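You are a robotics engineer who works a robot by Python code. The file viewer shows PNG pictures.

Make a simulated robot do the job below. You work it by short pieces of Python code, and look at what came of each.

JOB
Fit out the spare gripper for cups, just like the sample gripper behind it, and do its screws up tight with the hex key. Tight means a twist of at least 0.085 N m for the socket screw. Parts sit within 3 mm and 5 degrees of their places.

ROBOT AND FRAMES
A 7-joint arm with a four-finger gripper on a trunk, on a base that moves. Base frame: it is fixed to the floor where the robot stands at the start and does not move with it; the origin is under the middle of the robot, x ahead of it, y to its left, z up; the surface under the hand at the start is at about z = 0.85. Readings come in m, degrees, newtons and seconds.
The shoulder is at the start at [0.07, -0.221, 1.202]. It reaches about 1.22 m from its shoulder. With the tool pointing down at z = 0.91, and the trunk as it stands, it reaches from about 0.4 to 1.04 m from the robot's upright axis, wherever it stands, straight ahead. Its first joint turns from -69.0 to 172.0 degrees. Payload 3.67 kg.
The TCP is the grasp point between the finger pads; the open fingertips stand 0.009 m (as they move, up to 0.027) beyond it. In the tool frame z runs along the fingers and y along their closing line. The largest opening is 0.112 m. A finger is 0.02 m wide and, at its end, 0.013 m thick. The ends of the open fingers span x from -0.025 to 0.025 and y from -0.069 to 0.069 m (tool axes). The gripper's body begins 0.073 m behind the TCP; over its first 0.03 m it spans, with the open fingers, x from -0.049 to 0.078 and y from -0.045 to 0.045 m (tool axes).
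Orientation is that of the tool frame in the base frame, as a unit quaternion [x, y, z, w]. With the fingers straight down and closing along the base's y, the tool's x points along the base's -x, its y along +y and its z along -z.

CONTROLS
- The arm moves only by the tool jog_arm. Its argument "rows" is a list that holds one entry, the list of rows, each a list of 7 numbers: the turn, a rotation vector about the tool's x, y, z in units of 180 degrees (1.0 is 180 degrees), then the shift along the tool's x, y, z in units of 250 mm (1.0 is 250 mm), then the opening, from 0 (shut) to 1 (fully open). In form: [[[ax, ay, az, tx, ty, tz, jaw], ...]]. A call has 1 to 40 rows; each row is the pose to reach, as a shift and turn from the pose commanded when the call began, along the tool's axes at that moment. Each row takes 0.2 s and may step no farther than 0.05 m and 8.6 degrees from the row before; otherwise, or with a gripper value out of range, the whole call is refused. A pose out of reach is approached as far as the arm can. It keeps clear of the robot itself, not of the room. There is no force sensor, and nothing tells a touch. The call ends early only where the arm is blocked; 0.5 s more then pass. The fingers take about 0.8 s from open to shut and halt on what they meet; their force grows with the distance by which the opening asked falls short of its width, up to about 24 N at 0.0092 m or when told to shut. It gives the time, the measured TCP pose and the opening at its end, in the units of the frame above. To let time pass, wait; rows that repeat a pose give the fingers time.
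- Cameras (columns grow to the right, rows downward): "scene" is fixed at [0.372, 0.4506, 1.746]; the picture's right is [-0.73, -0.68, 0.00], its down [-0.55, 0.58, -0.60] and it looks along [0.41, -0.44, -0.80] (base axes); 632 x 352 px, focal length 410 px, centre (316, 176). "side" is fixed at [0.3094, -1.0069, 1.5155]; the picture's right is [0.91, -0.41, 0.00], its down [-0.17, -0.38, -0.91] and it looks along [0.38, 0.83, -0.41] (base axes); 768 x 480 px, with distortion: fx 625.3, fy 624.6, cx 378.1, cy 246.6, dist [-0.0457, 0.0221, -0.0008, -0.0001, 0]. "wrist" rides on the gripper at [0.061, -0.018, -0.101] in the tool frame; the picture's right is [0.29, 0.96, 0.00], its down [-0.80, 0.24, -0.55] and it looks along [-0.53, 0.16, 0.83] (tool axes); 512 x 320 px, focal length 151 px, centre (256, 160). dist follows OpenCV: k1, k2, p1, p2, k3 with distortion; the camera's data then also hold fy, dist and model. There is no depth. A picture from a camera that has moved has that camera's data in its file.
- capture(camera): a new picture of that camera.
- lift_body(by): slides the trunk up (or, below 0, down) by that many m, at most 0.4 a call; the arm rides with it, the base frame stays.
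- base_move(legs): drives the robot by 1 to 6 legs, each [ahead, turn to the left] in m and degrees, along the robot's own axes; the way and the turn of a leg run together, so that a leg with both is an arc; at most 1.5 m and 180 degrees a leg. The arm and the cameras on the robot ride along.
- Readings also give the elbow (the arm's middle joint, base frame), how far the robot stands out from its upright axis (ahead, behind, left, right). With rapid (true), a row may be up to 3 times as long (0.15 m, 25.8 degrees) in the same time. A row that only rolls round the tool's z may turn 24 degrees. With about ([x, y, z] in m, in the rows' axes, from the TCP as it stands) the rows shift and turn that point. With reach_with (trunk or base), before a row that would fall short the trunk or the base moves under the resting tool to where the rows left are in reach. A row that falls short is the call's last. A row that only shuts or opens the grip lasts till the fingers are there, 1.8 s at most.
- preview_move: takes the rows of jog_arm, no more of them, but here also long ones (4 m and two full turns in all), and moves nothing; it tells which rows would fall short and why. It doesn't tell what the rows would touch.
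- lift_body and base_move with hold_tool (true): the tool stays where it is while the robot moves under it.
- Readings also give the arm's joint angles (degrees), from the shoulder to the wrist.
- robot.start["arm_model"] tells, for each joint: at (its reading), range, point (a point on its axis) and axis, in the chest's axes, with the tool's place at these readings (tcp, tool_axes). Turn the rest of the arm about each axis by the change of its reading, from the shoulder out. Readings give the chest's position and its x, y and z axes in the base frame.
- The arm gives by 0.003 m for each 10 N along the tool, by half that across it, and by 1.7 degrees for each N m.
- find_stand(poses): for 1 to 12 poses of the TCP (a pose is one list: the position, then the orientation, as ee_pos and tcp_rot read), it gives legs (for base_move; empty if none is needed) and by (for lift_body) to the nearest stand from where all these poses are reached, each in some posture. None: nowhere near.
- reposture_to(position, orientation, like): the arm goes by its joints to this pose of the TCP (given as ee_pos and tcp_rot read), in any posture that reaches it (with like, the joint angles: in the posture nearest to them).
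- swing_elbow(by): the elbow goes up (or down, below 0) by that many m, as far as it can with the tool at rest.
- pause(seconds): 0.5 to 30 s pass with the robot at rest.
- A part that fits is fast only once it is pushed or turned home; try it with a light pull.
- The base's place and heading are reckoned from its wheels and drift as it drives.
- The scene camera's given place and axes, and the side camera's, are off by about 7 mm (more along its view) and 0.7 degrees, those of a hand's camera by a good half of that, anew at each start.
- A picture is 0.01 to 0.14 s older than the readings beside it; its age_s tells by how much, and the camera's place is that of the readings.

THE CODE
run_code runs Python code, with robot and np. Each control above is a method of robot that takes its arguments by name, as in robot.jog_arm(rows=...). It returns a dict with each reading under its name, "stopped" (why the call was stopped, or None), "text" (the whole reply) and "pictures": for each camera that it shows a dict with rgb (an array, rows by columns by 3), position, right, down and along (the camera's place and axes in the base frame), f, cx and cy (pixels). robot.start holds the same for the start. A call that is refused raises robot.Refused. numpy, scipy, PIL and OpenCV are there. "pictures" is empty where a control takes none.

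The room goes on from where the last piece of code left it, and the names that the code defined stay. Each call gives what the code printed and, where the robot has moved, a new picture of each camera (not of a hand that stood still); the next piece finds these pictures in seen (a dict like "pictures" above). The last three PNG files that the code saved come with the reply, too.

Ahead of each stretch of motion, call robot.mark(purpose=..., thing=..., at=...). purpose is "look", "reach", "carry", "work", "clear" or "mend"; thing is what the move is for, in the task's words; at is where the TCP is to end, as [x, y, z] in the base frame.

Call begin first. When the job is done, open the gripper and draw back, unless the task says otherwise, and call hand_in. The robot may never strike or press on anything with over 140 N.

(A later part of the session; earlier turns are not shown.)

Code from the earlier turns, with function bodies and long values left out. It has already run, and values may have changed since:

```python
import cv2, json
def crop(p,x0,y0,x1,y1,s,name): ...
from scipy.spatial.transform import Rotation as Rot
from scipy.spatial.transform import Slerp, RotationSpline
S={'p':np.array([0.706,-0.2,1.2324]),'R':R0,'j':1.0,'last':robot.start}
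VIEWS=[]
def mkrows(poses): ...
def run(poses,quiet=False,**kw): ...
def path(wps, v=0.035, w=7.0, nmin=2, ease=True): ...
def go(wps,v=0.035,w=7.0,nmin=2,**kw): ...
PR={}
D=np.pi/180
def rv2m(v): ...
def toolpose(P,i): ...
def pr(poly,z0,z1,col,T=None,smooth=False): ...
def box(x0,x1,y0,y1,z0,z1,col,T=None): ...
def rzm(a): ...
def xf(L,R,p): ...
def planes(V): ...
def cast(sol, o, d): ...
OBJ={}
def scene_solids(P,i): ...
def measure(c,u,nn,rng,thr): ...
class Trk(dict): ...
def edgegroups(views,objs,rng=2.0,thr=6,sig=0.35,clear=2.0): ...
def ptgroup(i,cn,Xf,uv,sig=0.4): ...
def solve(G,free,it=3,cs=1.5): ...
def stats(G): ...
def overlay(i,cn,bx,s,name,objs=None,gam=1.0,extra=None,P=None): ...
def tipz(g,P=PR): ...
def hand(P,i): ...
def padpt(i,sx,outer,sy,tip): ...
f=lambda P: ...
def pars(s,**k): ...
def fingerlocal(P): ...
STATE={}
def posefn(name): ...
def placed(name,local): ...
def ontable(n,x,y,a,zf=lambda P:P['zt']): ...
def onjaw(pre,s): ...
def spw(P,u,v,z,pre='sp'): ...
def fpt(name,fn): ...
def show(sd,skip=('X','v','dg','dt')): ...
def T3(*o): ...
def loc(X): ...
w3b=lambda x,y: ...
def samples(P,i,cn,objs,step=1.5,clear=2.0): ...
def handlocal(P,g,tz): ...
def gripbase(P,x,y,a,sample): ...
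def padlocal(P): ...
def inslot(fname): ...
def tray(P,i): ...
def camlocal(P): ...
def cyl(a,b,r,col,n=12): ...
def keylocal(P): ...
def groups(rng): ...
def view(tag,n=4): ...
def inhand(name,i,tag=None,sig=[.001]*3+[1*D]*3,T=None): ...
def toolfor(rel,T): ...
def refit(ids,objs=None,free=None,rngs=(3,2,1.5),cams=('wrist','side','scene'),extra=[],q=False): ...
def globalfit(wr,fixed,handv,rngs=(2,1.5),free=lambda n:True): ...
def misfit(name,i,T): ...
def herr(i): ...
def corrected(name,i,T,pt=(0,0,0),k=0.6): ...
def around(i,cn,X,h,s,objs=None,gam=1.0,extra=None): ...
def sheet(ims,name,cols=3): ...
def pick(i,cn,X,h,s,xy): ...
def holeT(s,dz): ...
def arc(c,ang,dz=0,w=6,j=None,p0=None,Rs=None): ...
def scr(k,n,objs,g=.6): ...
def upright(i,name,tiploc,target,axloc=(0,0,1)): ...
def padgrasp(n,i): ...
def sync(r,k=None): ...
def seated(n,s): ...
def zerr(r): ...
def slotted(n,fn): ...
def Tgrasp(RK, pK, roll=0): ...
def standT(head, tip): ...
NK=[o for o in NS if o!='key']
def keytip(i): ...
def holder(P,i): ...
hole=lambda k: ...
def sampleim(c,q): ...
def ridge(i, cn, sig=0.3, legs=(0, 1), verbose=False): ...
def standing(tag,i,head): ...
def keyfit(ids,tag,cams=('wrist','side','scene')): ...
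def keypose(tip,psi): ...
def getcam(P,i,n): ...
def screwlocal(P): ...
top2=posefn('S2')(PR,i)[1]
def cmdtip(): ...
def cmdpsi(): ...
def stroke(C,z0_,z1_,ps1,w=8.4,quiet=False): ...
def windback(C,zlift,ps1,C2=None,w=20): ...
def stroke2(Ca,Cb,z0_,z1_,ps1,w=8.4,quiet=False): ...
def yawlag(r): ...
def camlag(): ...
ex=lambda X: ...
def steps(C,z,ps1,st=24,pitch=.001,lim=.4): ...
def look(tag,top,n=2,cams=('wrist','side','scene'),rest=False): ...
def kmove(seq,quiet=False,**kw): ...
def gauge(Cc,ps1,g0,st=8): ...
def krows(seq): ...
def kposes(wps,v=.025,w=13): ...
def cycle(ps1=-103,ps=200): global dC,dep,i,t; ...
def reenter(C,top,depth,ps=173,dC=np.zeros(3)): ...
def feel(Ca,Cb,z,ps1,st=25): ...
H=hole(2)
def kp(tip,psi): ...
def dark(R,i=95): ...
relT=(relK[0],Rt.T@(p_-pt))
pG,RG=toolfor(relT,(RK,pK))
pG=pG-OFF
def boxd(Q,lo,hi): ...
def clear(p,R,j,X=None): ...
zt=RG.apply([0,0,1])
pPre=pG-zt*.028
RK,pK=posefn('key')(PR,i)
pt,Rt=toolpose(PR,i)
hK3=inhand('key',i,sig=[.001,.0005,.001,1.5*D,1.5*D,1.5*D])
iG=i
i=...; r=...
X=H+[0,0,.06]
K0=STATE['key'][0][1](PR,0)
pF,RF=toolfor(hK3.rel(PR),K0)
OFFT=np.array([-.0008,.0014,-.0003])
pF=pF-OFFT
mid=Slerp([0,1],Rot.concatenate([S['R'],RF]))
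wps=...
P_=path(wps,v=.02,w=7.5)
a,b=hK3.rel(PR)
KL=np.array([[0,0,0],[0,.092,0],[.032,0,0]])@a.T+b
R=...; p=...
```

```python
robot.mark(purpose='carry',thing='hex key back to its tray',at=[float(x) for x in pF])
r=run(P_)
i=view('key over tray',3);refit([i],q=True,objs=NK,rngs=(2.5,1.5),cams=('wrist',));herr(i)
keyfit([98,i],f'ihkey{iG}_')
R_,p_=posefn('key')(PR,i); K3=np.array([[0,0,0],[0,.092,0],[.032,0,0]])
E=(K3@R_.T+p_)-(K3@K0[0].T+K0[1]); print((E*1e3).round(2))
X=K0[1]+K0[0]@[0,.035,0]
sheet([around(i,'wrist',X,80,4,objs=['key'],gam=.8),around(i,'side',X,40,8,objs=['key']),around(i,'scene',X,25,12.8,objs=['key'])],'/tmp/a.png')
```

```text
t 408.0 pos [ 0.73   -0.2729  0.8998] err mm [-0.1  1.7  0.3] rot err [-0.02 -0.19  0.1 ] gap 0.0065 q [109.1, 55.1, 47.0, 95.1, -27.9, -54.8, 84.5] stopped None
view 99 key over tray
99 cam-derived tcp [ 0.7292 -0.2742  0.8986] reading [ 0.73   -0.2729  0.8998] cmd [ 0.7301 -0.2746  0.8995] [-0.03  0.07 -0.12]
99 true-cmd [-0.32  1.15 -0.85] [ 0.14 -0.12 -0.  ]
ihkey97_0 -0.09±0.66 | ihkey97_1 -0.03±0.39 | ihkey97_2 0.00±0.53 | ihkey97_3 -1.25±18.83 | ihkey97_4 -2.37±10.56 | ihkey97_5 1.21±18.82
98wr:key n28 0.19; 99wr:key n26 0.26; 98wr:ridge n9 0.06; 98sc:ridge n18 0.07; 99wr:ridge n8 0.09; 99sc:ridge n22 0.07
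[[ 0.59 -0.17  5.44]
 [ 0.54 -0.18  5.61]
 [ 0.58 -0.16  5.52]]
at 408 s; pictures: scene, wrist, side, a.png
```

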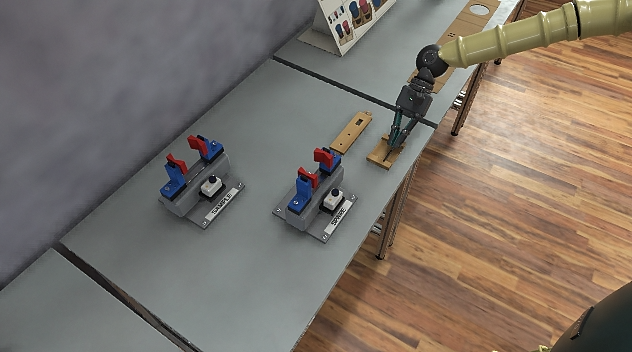

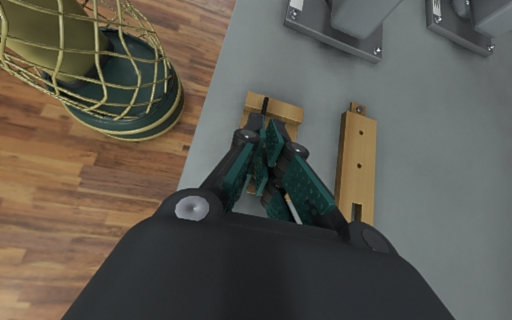

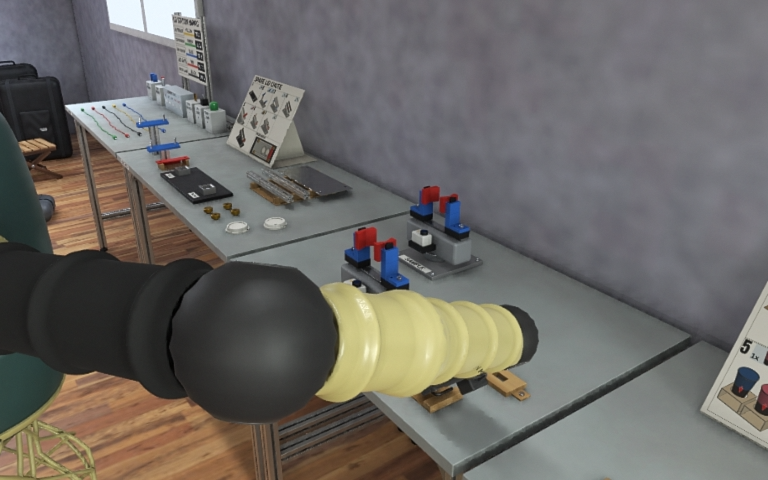

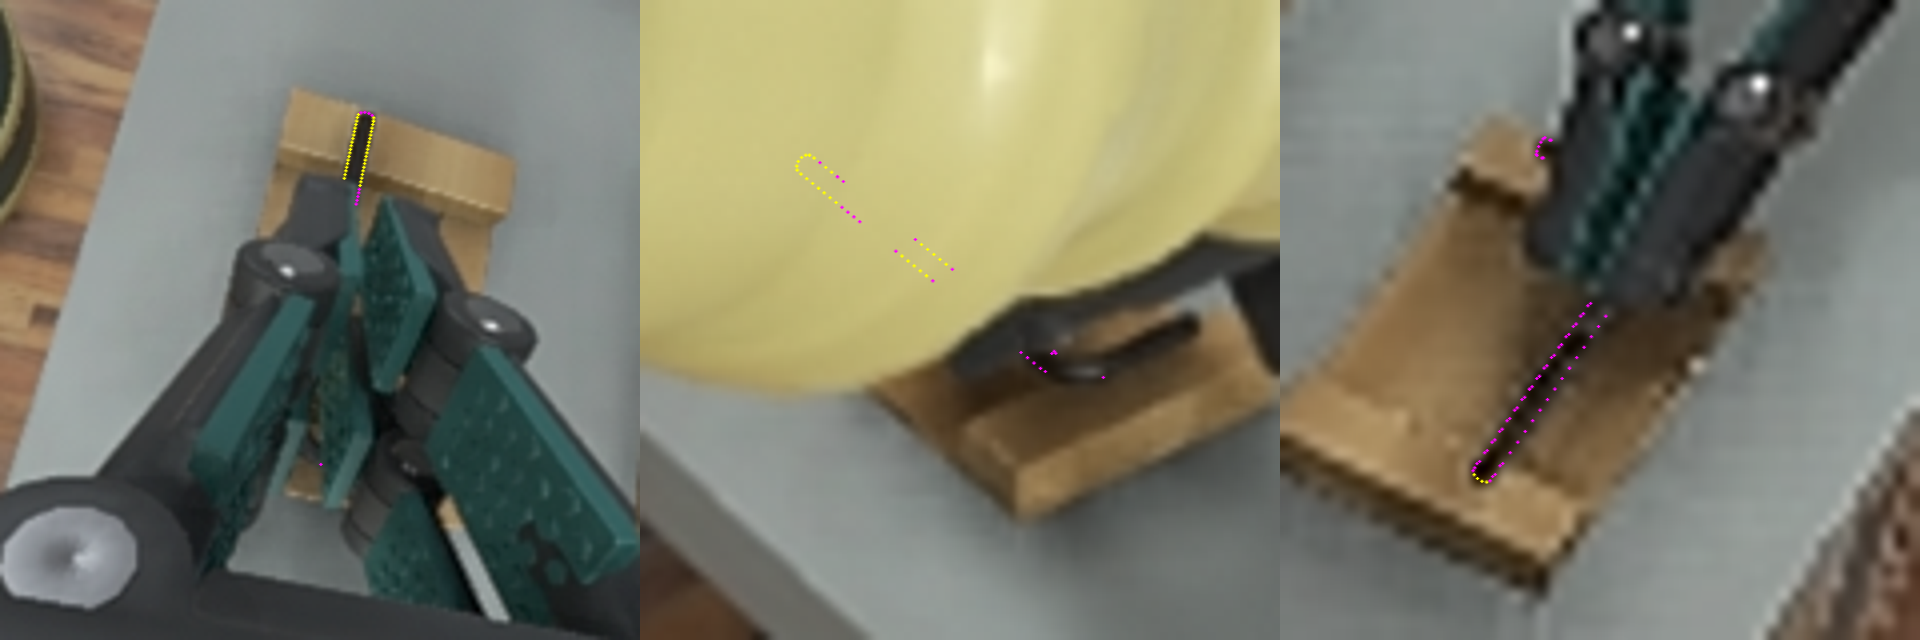

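```python
p=S['p']-E.mean(0)+[0,0,.0001];R=S['R']
r=run([(S['p']*.5+p*.5,R,0),(p+[0,0,.0007],R,0),(p,R,0)])
pEnd=np.array([.69,-.30,1.06])
robot.mark(purpose='clear',thing='hex key on its tray',at=[float(x) for x in pEnd])
r=run([(p,R,.008/.112),(p,R,.014/.112),(p,R,.02/.112),(p,R,.022/.112)],quiet=True); print(r['finger_gap'])
if r['finger_gap']>.015:
    r=go([(p+[0,0,.025],R,.024/.112),(p+[-.012,-.008,.08],R,.6),(pEnd,R,1.)],v=.025)
i=view('final',4)
X=K0[1]+K0[0]@[0,.035,0]
STATE['key'].append((i,lambda P,k:K0))
refit([i],q=True,objs=NK,rngs=(2.5,1.5),cams=('wrist',))
sheet([around(i,'wrist',X,40,8,objs=['key'],gam=.8),around(i,'side',X,40,8,objs=['key']),around(i,'scene',X,25,12.8,objs=['key'])],'/tmp/a.png')
crop(VIEWS[i]['pics']['side'],310,170,500,350,7,'/tmp/b.png'); crop(VIEWS[i]['pics']['scene'],140,100,420,260,6,'/tmp/c.png')
```

```text
t 408.7 pos [ 0.7293 -0.2728  0.8946] err mm [-0.2  1.6  0.6] rot err [ 0.16 -0.14  0.03] gap 0.0065 q [108.8, 55.1, 46.9, 95.1, -27.8, -54.5, 84.1] stopped None
0.0214
t 413.1 pos [ 0.6902 -0.2993  1.0594] err mm [ 0.2  0.7 -0.6] rot err [0.25 0.06 0.2 ] gap 0.112 q [125.6, 62.0, 45.9, 101.8, -29.5, -64.8, 94.7] stopped None
view 100 final
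100 cam-derived tcp [ 0.6891 -0.2998  1.0598] reading [ 0.6902 -0.2993  1.0594] cmd [ 0.69 -0.3   1.06] [0.03 0.01 0.07]
at 413 s; pictures: scene, wrist, side, a.png, b.png, c.png
```

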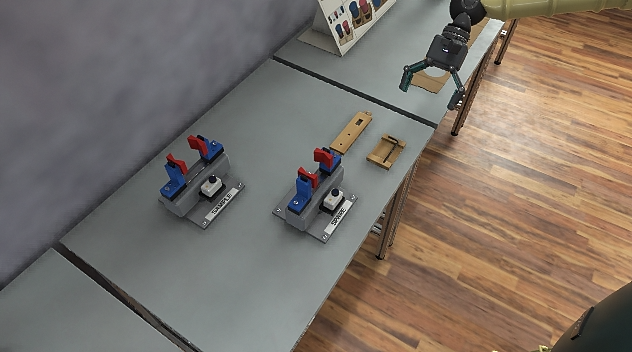

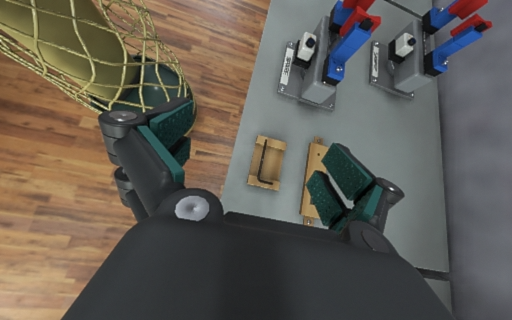

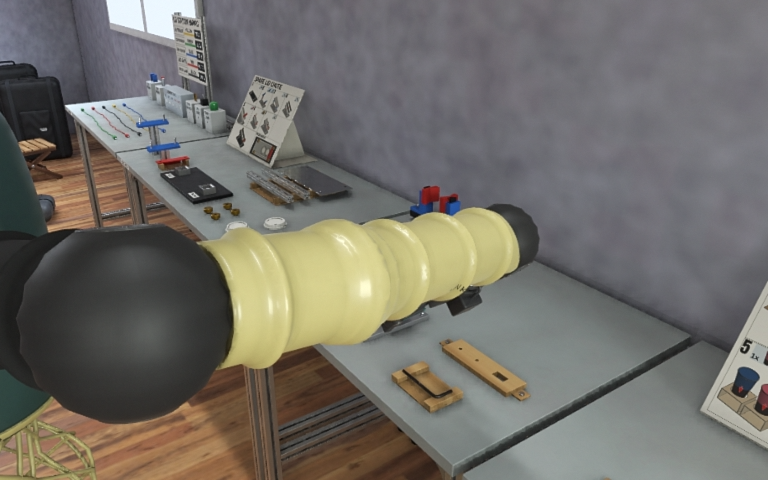

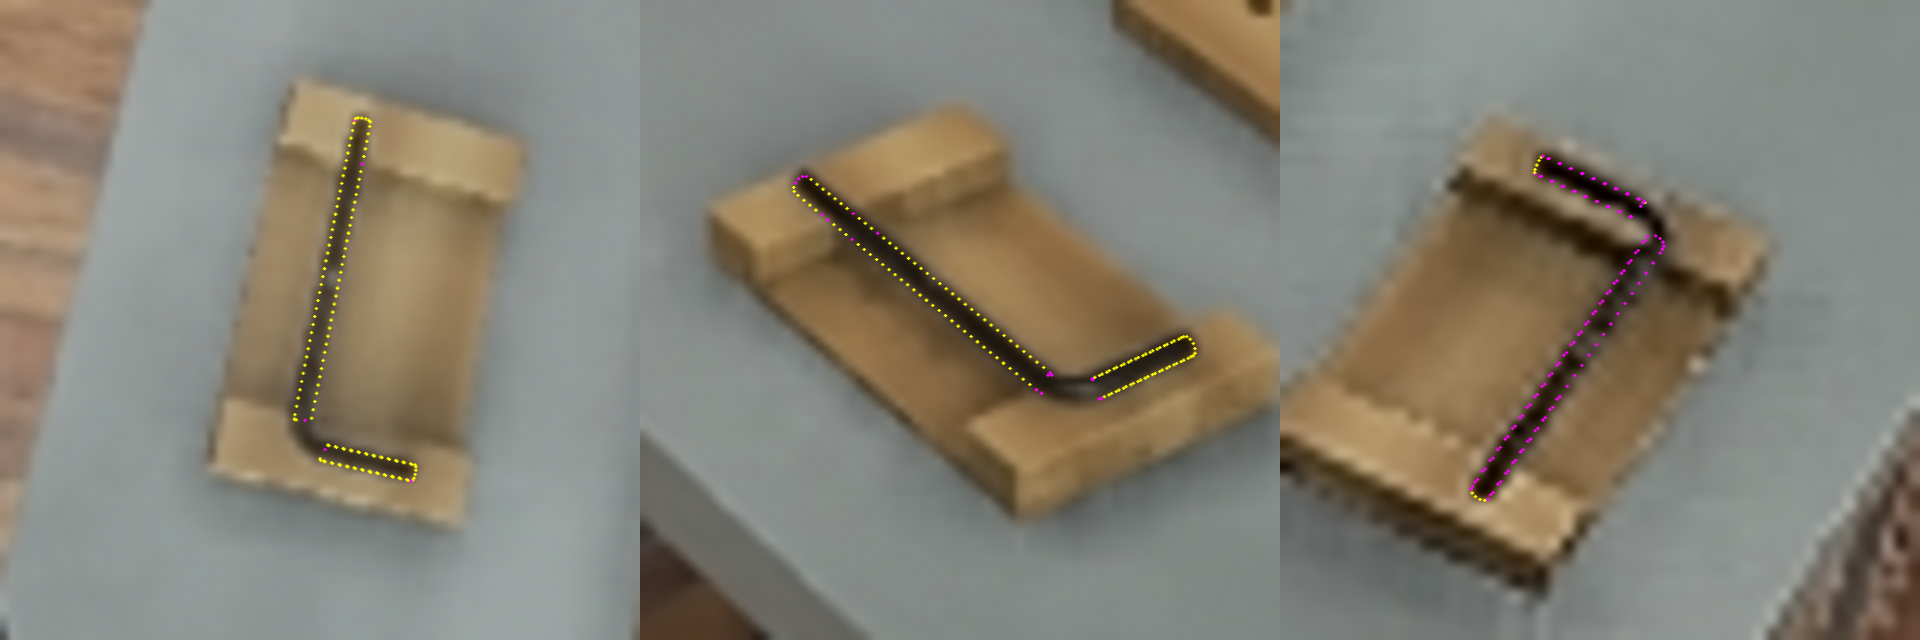

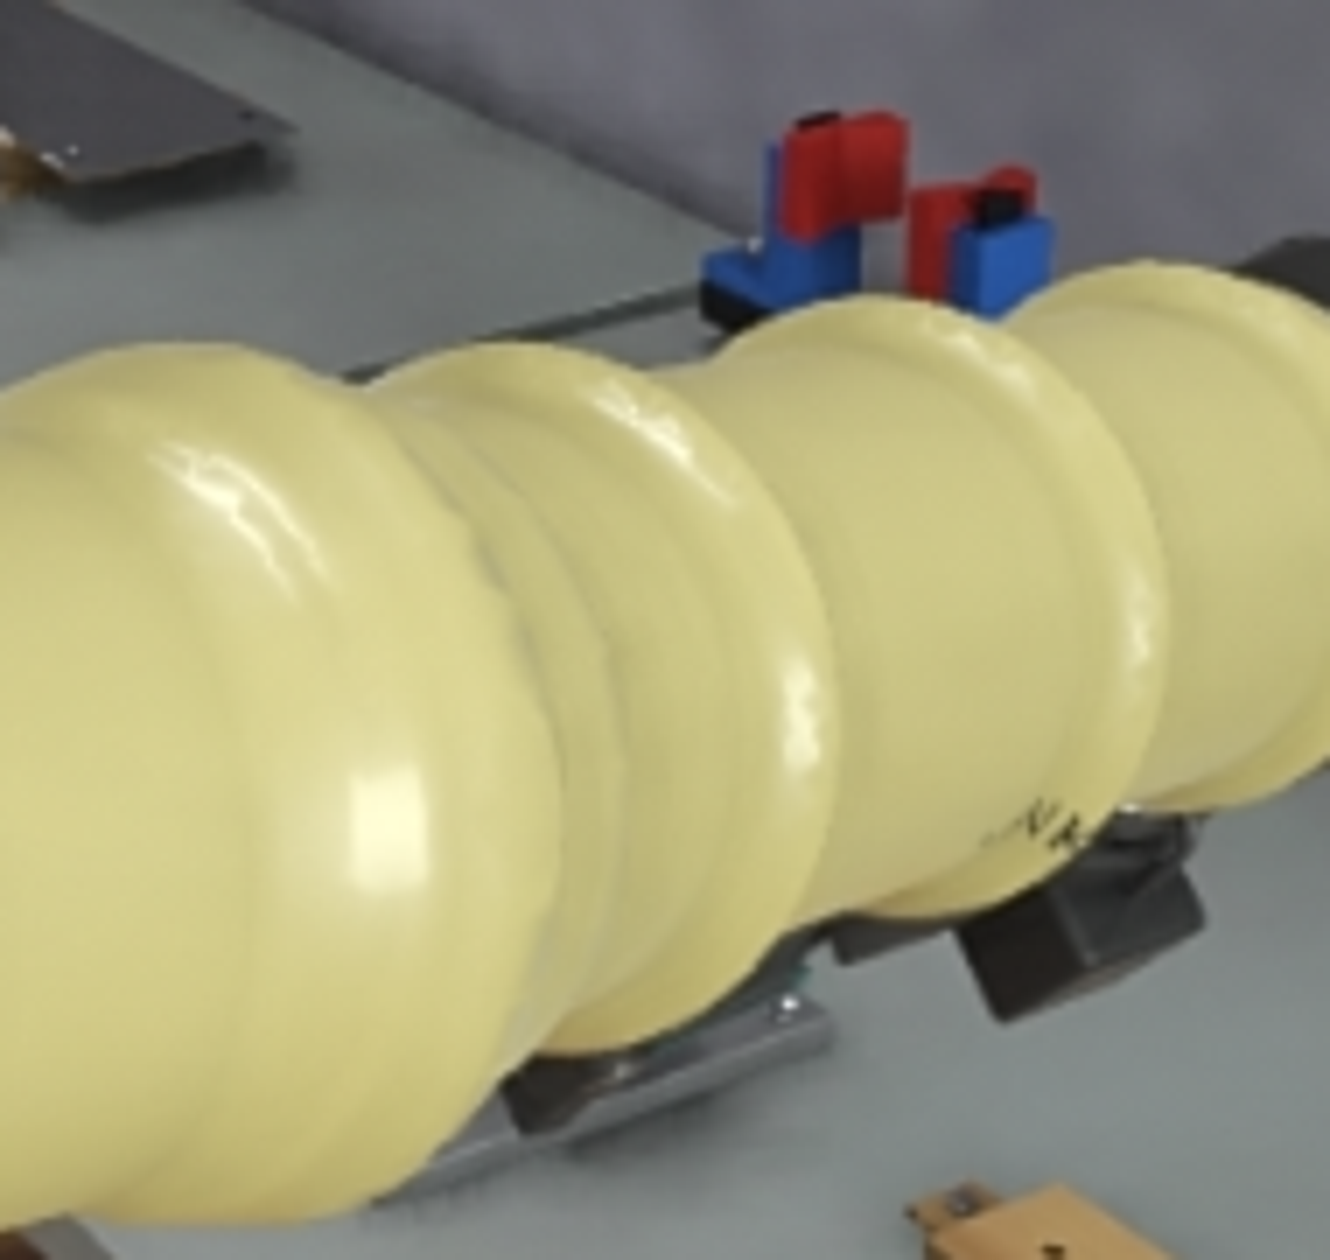

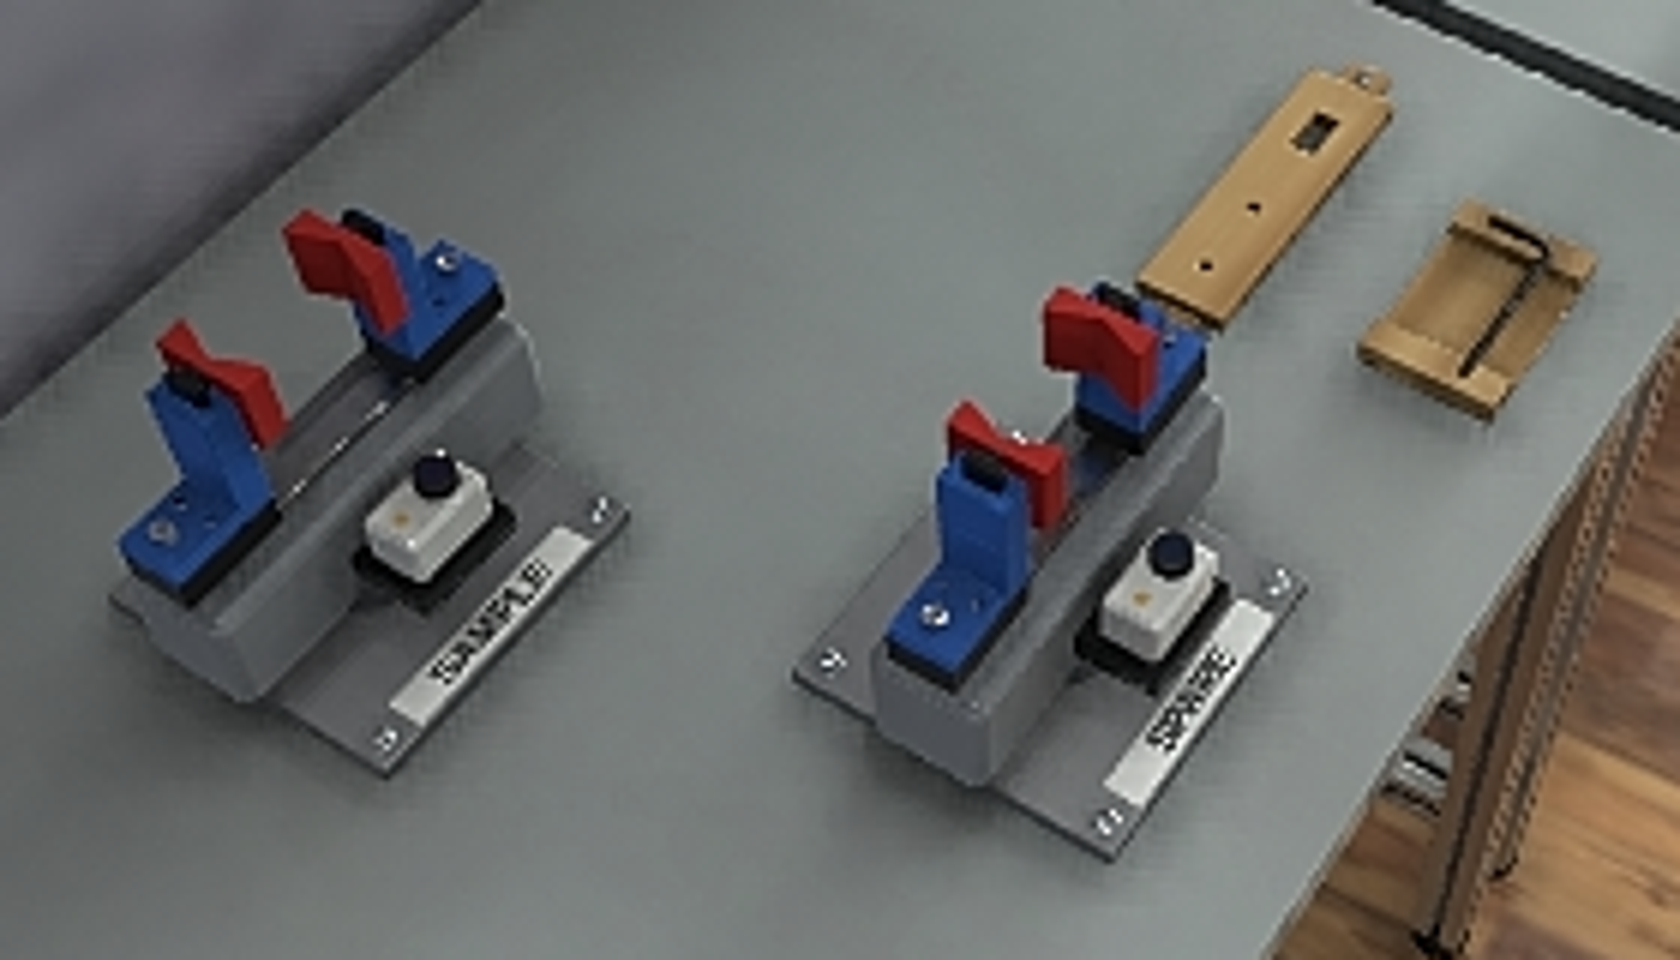

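```python
print(list(OBJ), [k for k in PR if k.startswith('sa')][:8])
sp=VIEWS[96]['pics']['side']['rgb']; s73=VIEWS[82]['pics']['side']['rgb']
def cr(im,x,y,h=16,s=15): return cv2.resize(im[y-h:y+h,x-h:x+h],(2*h*s,2*h*s),interpolation=cv2.INTER_CUBIC)
sheet([cr(sp,354,252),cr(sp,418,207),cr(s73,399,278),cr(s73,460,228)],'/tmp/a.png',cols=2)
X=spw(PR,0,0,loc(top2)[2] if False else .96)
sheet([around(100,'scene',X,56,8,objs=[o for o in OBJ if o not in('hand','key','S1','S2')]),around(100,'wrist',X,56,8,objs=[o for o in OBJ if o not in('hand','key','S1','S2')])],'/tmp/b.png',cols=2)
```

```text
['hand', 'spare', 'sample', 'A', 'B', 'saL', 'saR', 'P1', 'P2', 'saPL', 'saPR', 'holder', 'tray', 'cam', 'sacam', 'key', 'S1', 'S2'] ['sax', 'say', 'saa', 'sascz']
at 413 s; pictures: a.png, b.png
```

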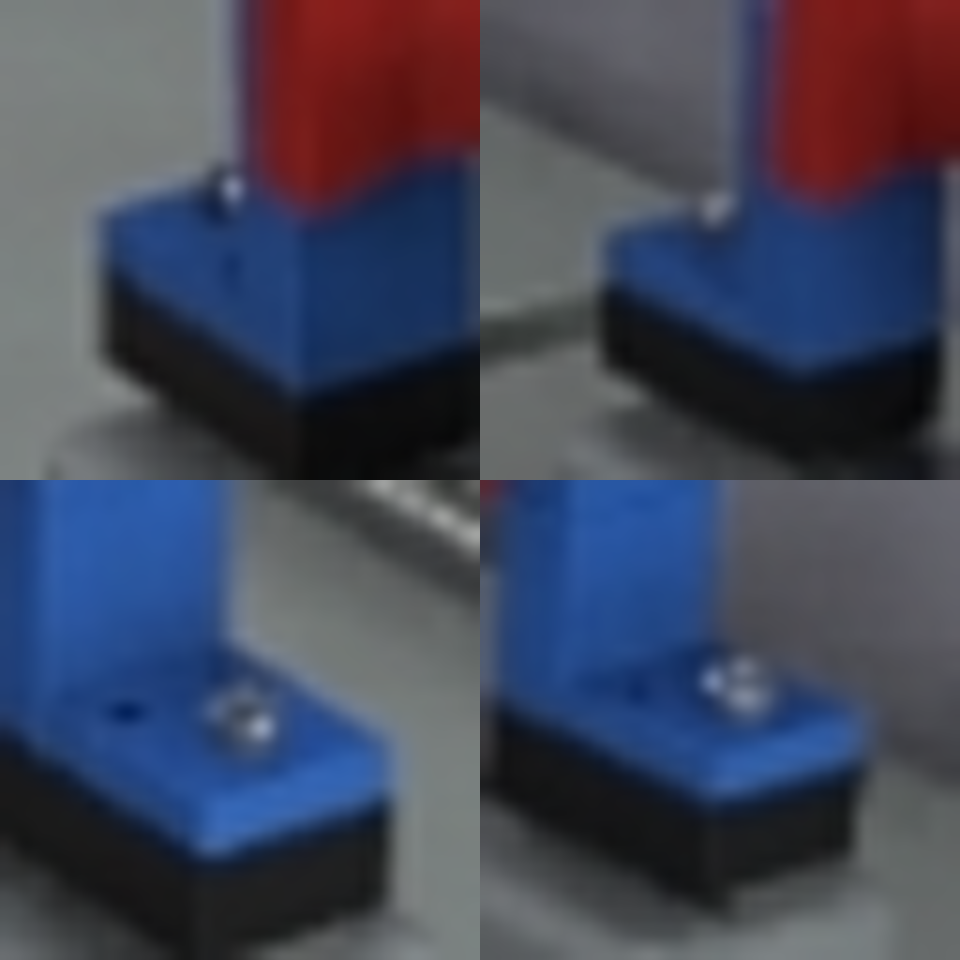

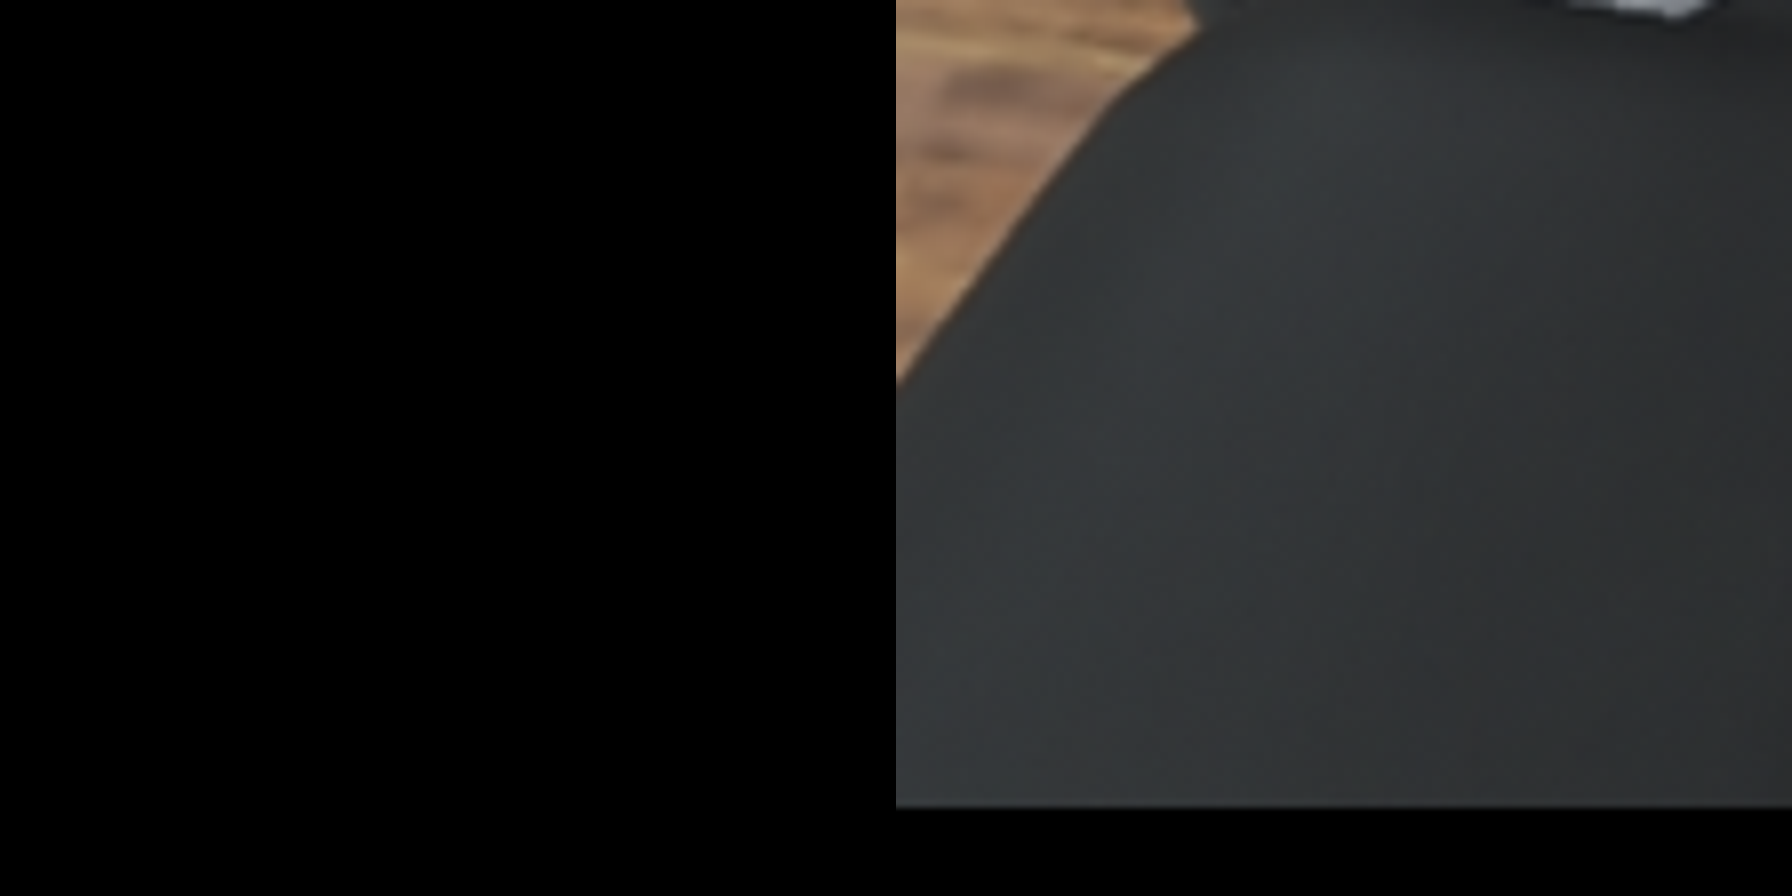

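```python
X=spw(PR,0,0,.11); ob=['A','B','P1','P2','cam']
sheet([around(100,'scene',X,50,9,objs=ob),around(100,'wrist',X,50,9,objs=ob)],'/tmp/b.png',cols=2)
```

```text
at 413 s; pictures: b.png
```

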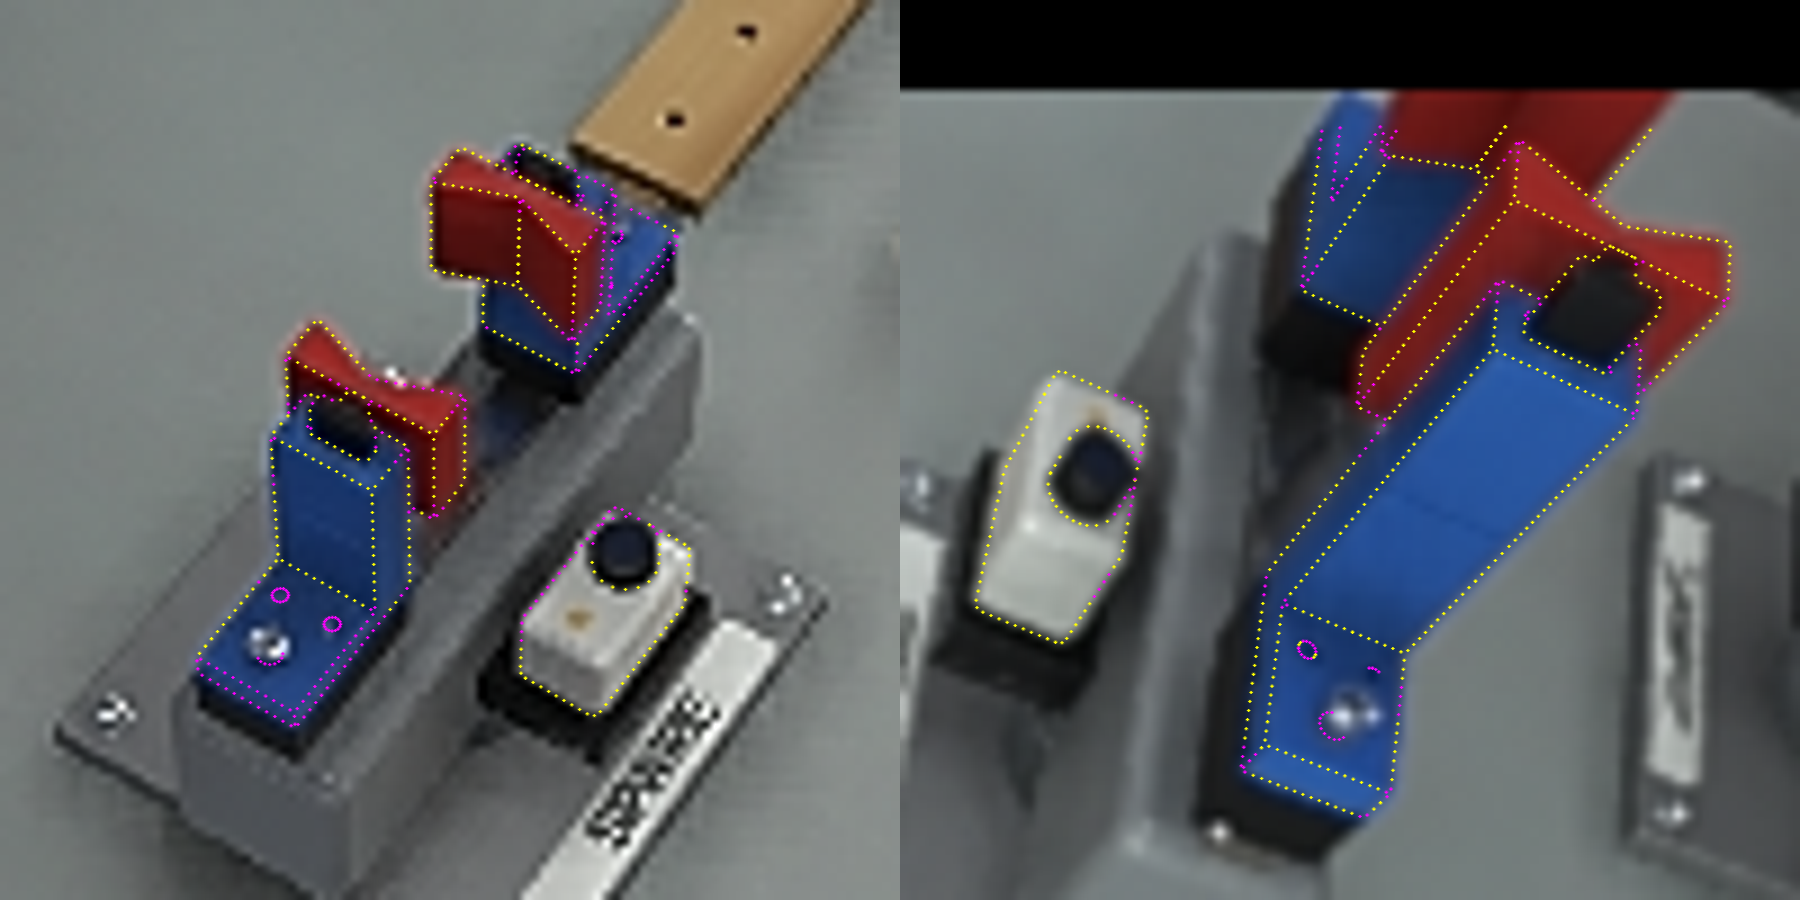

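Request:
hand_in()

```text
Handed in.
```

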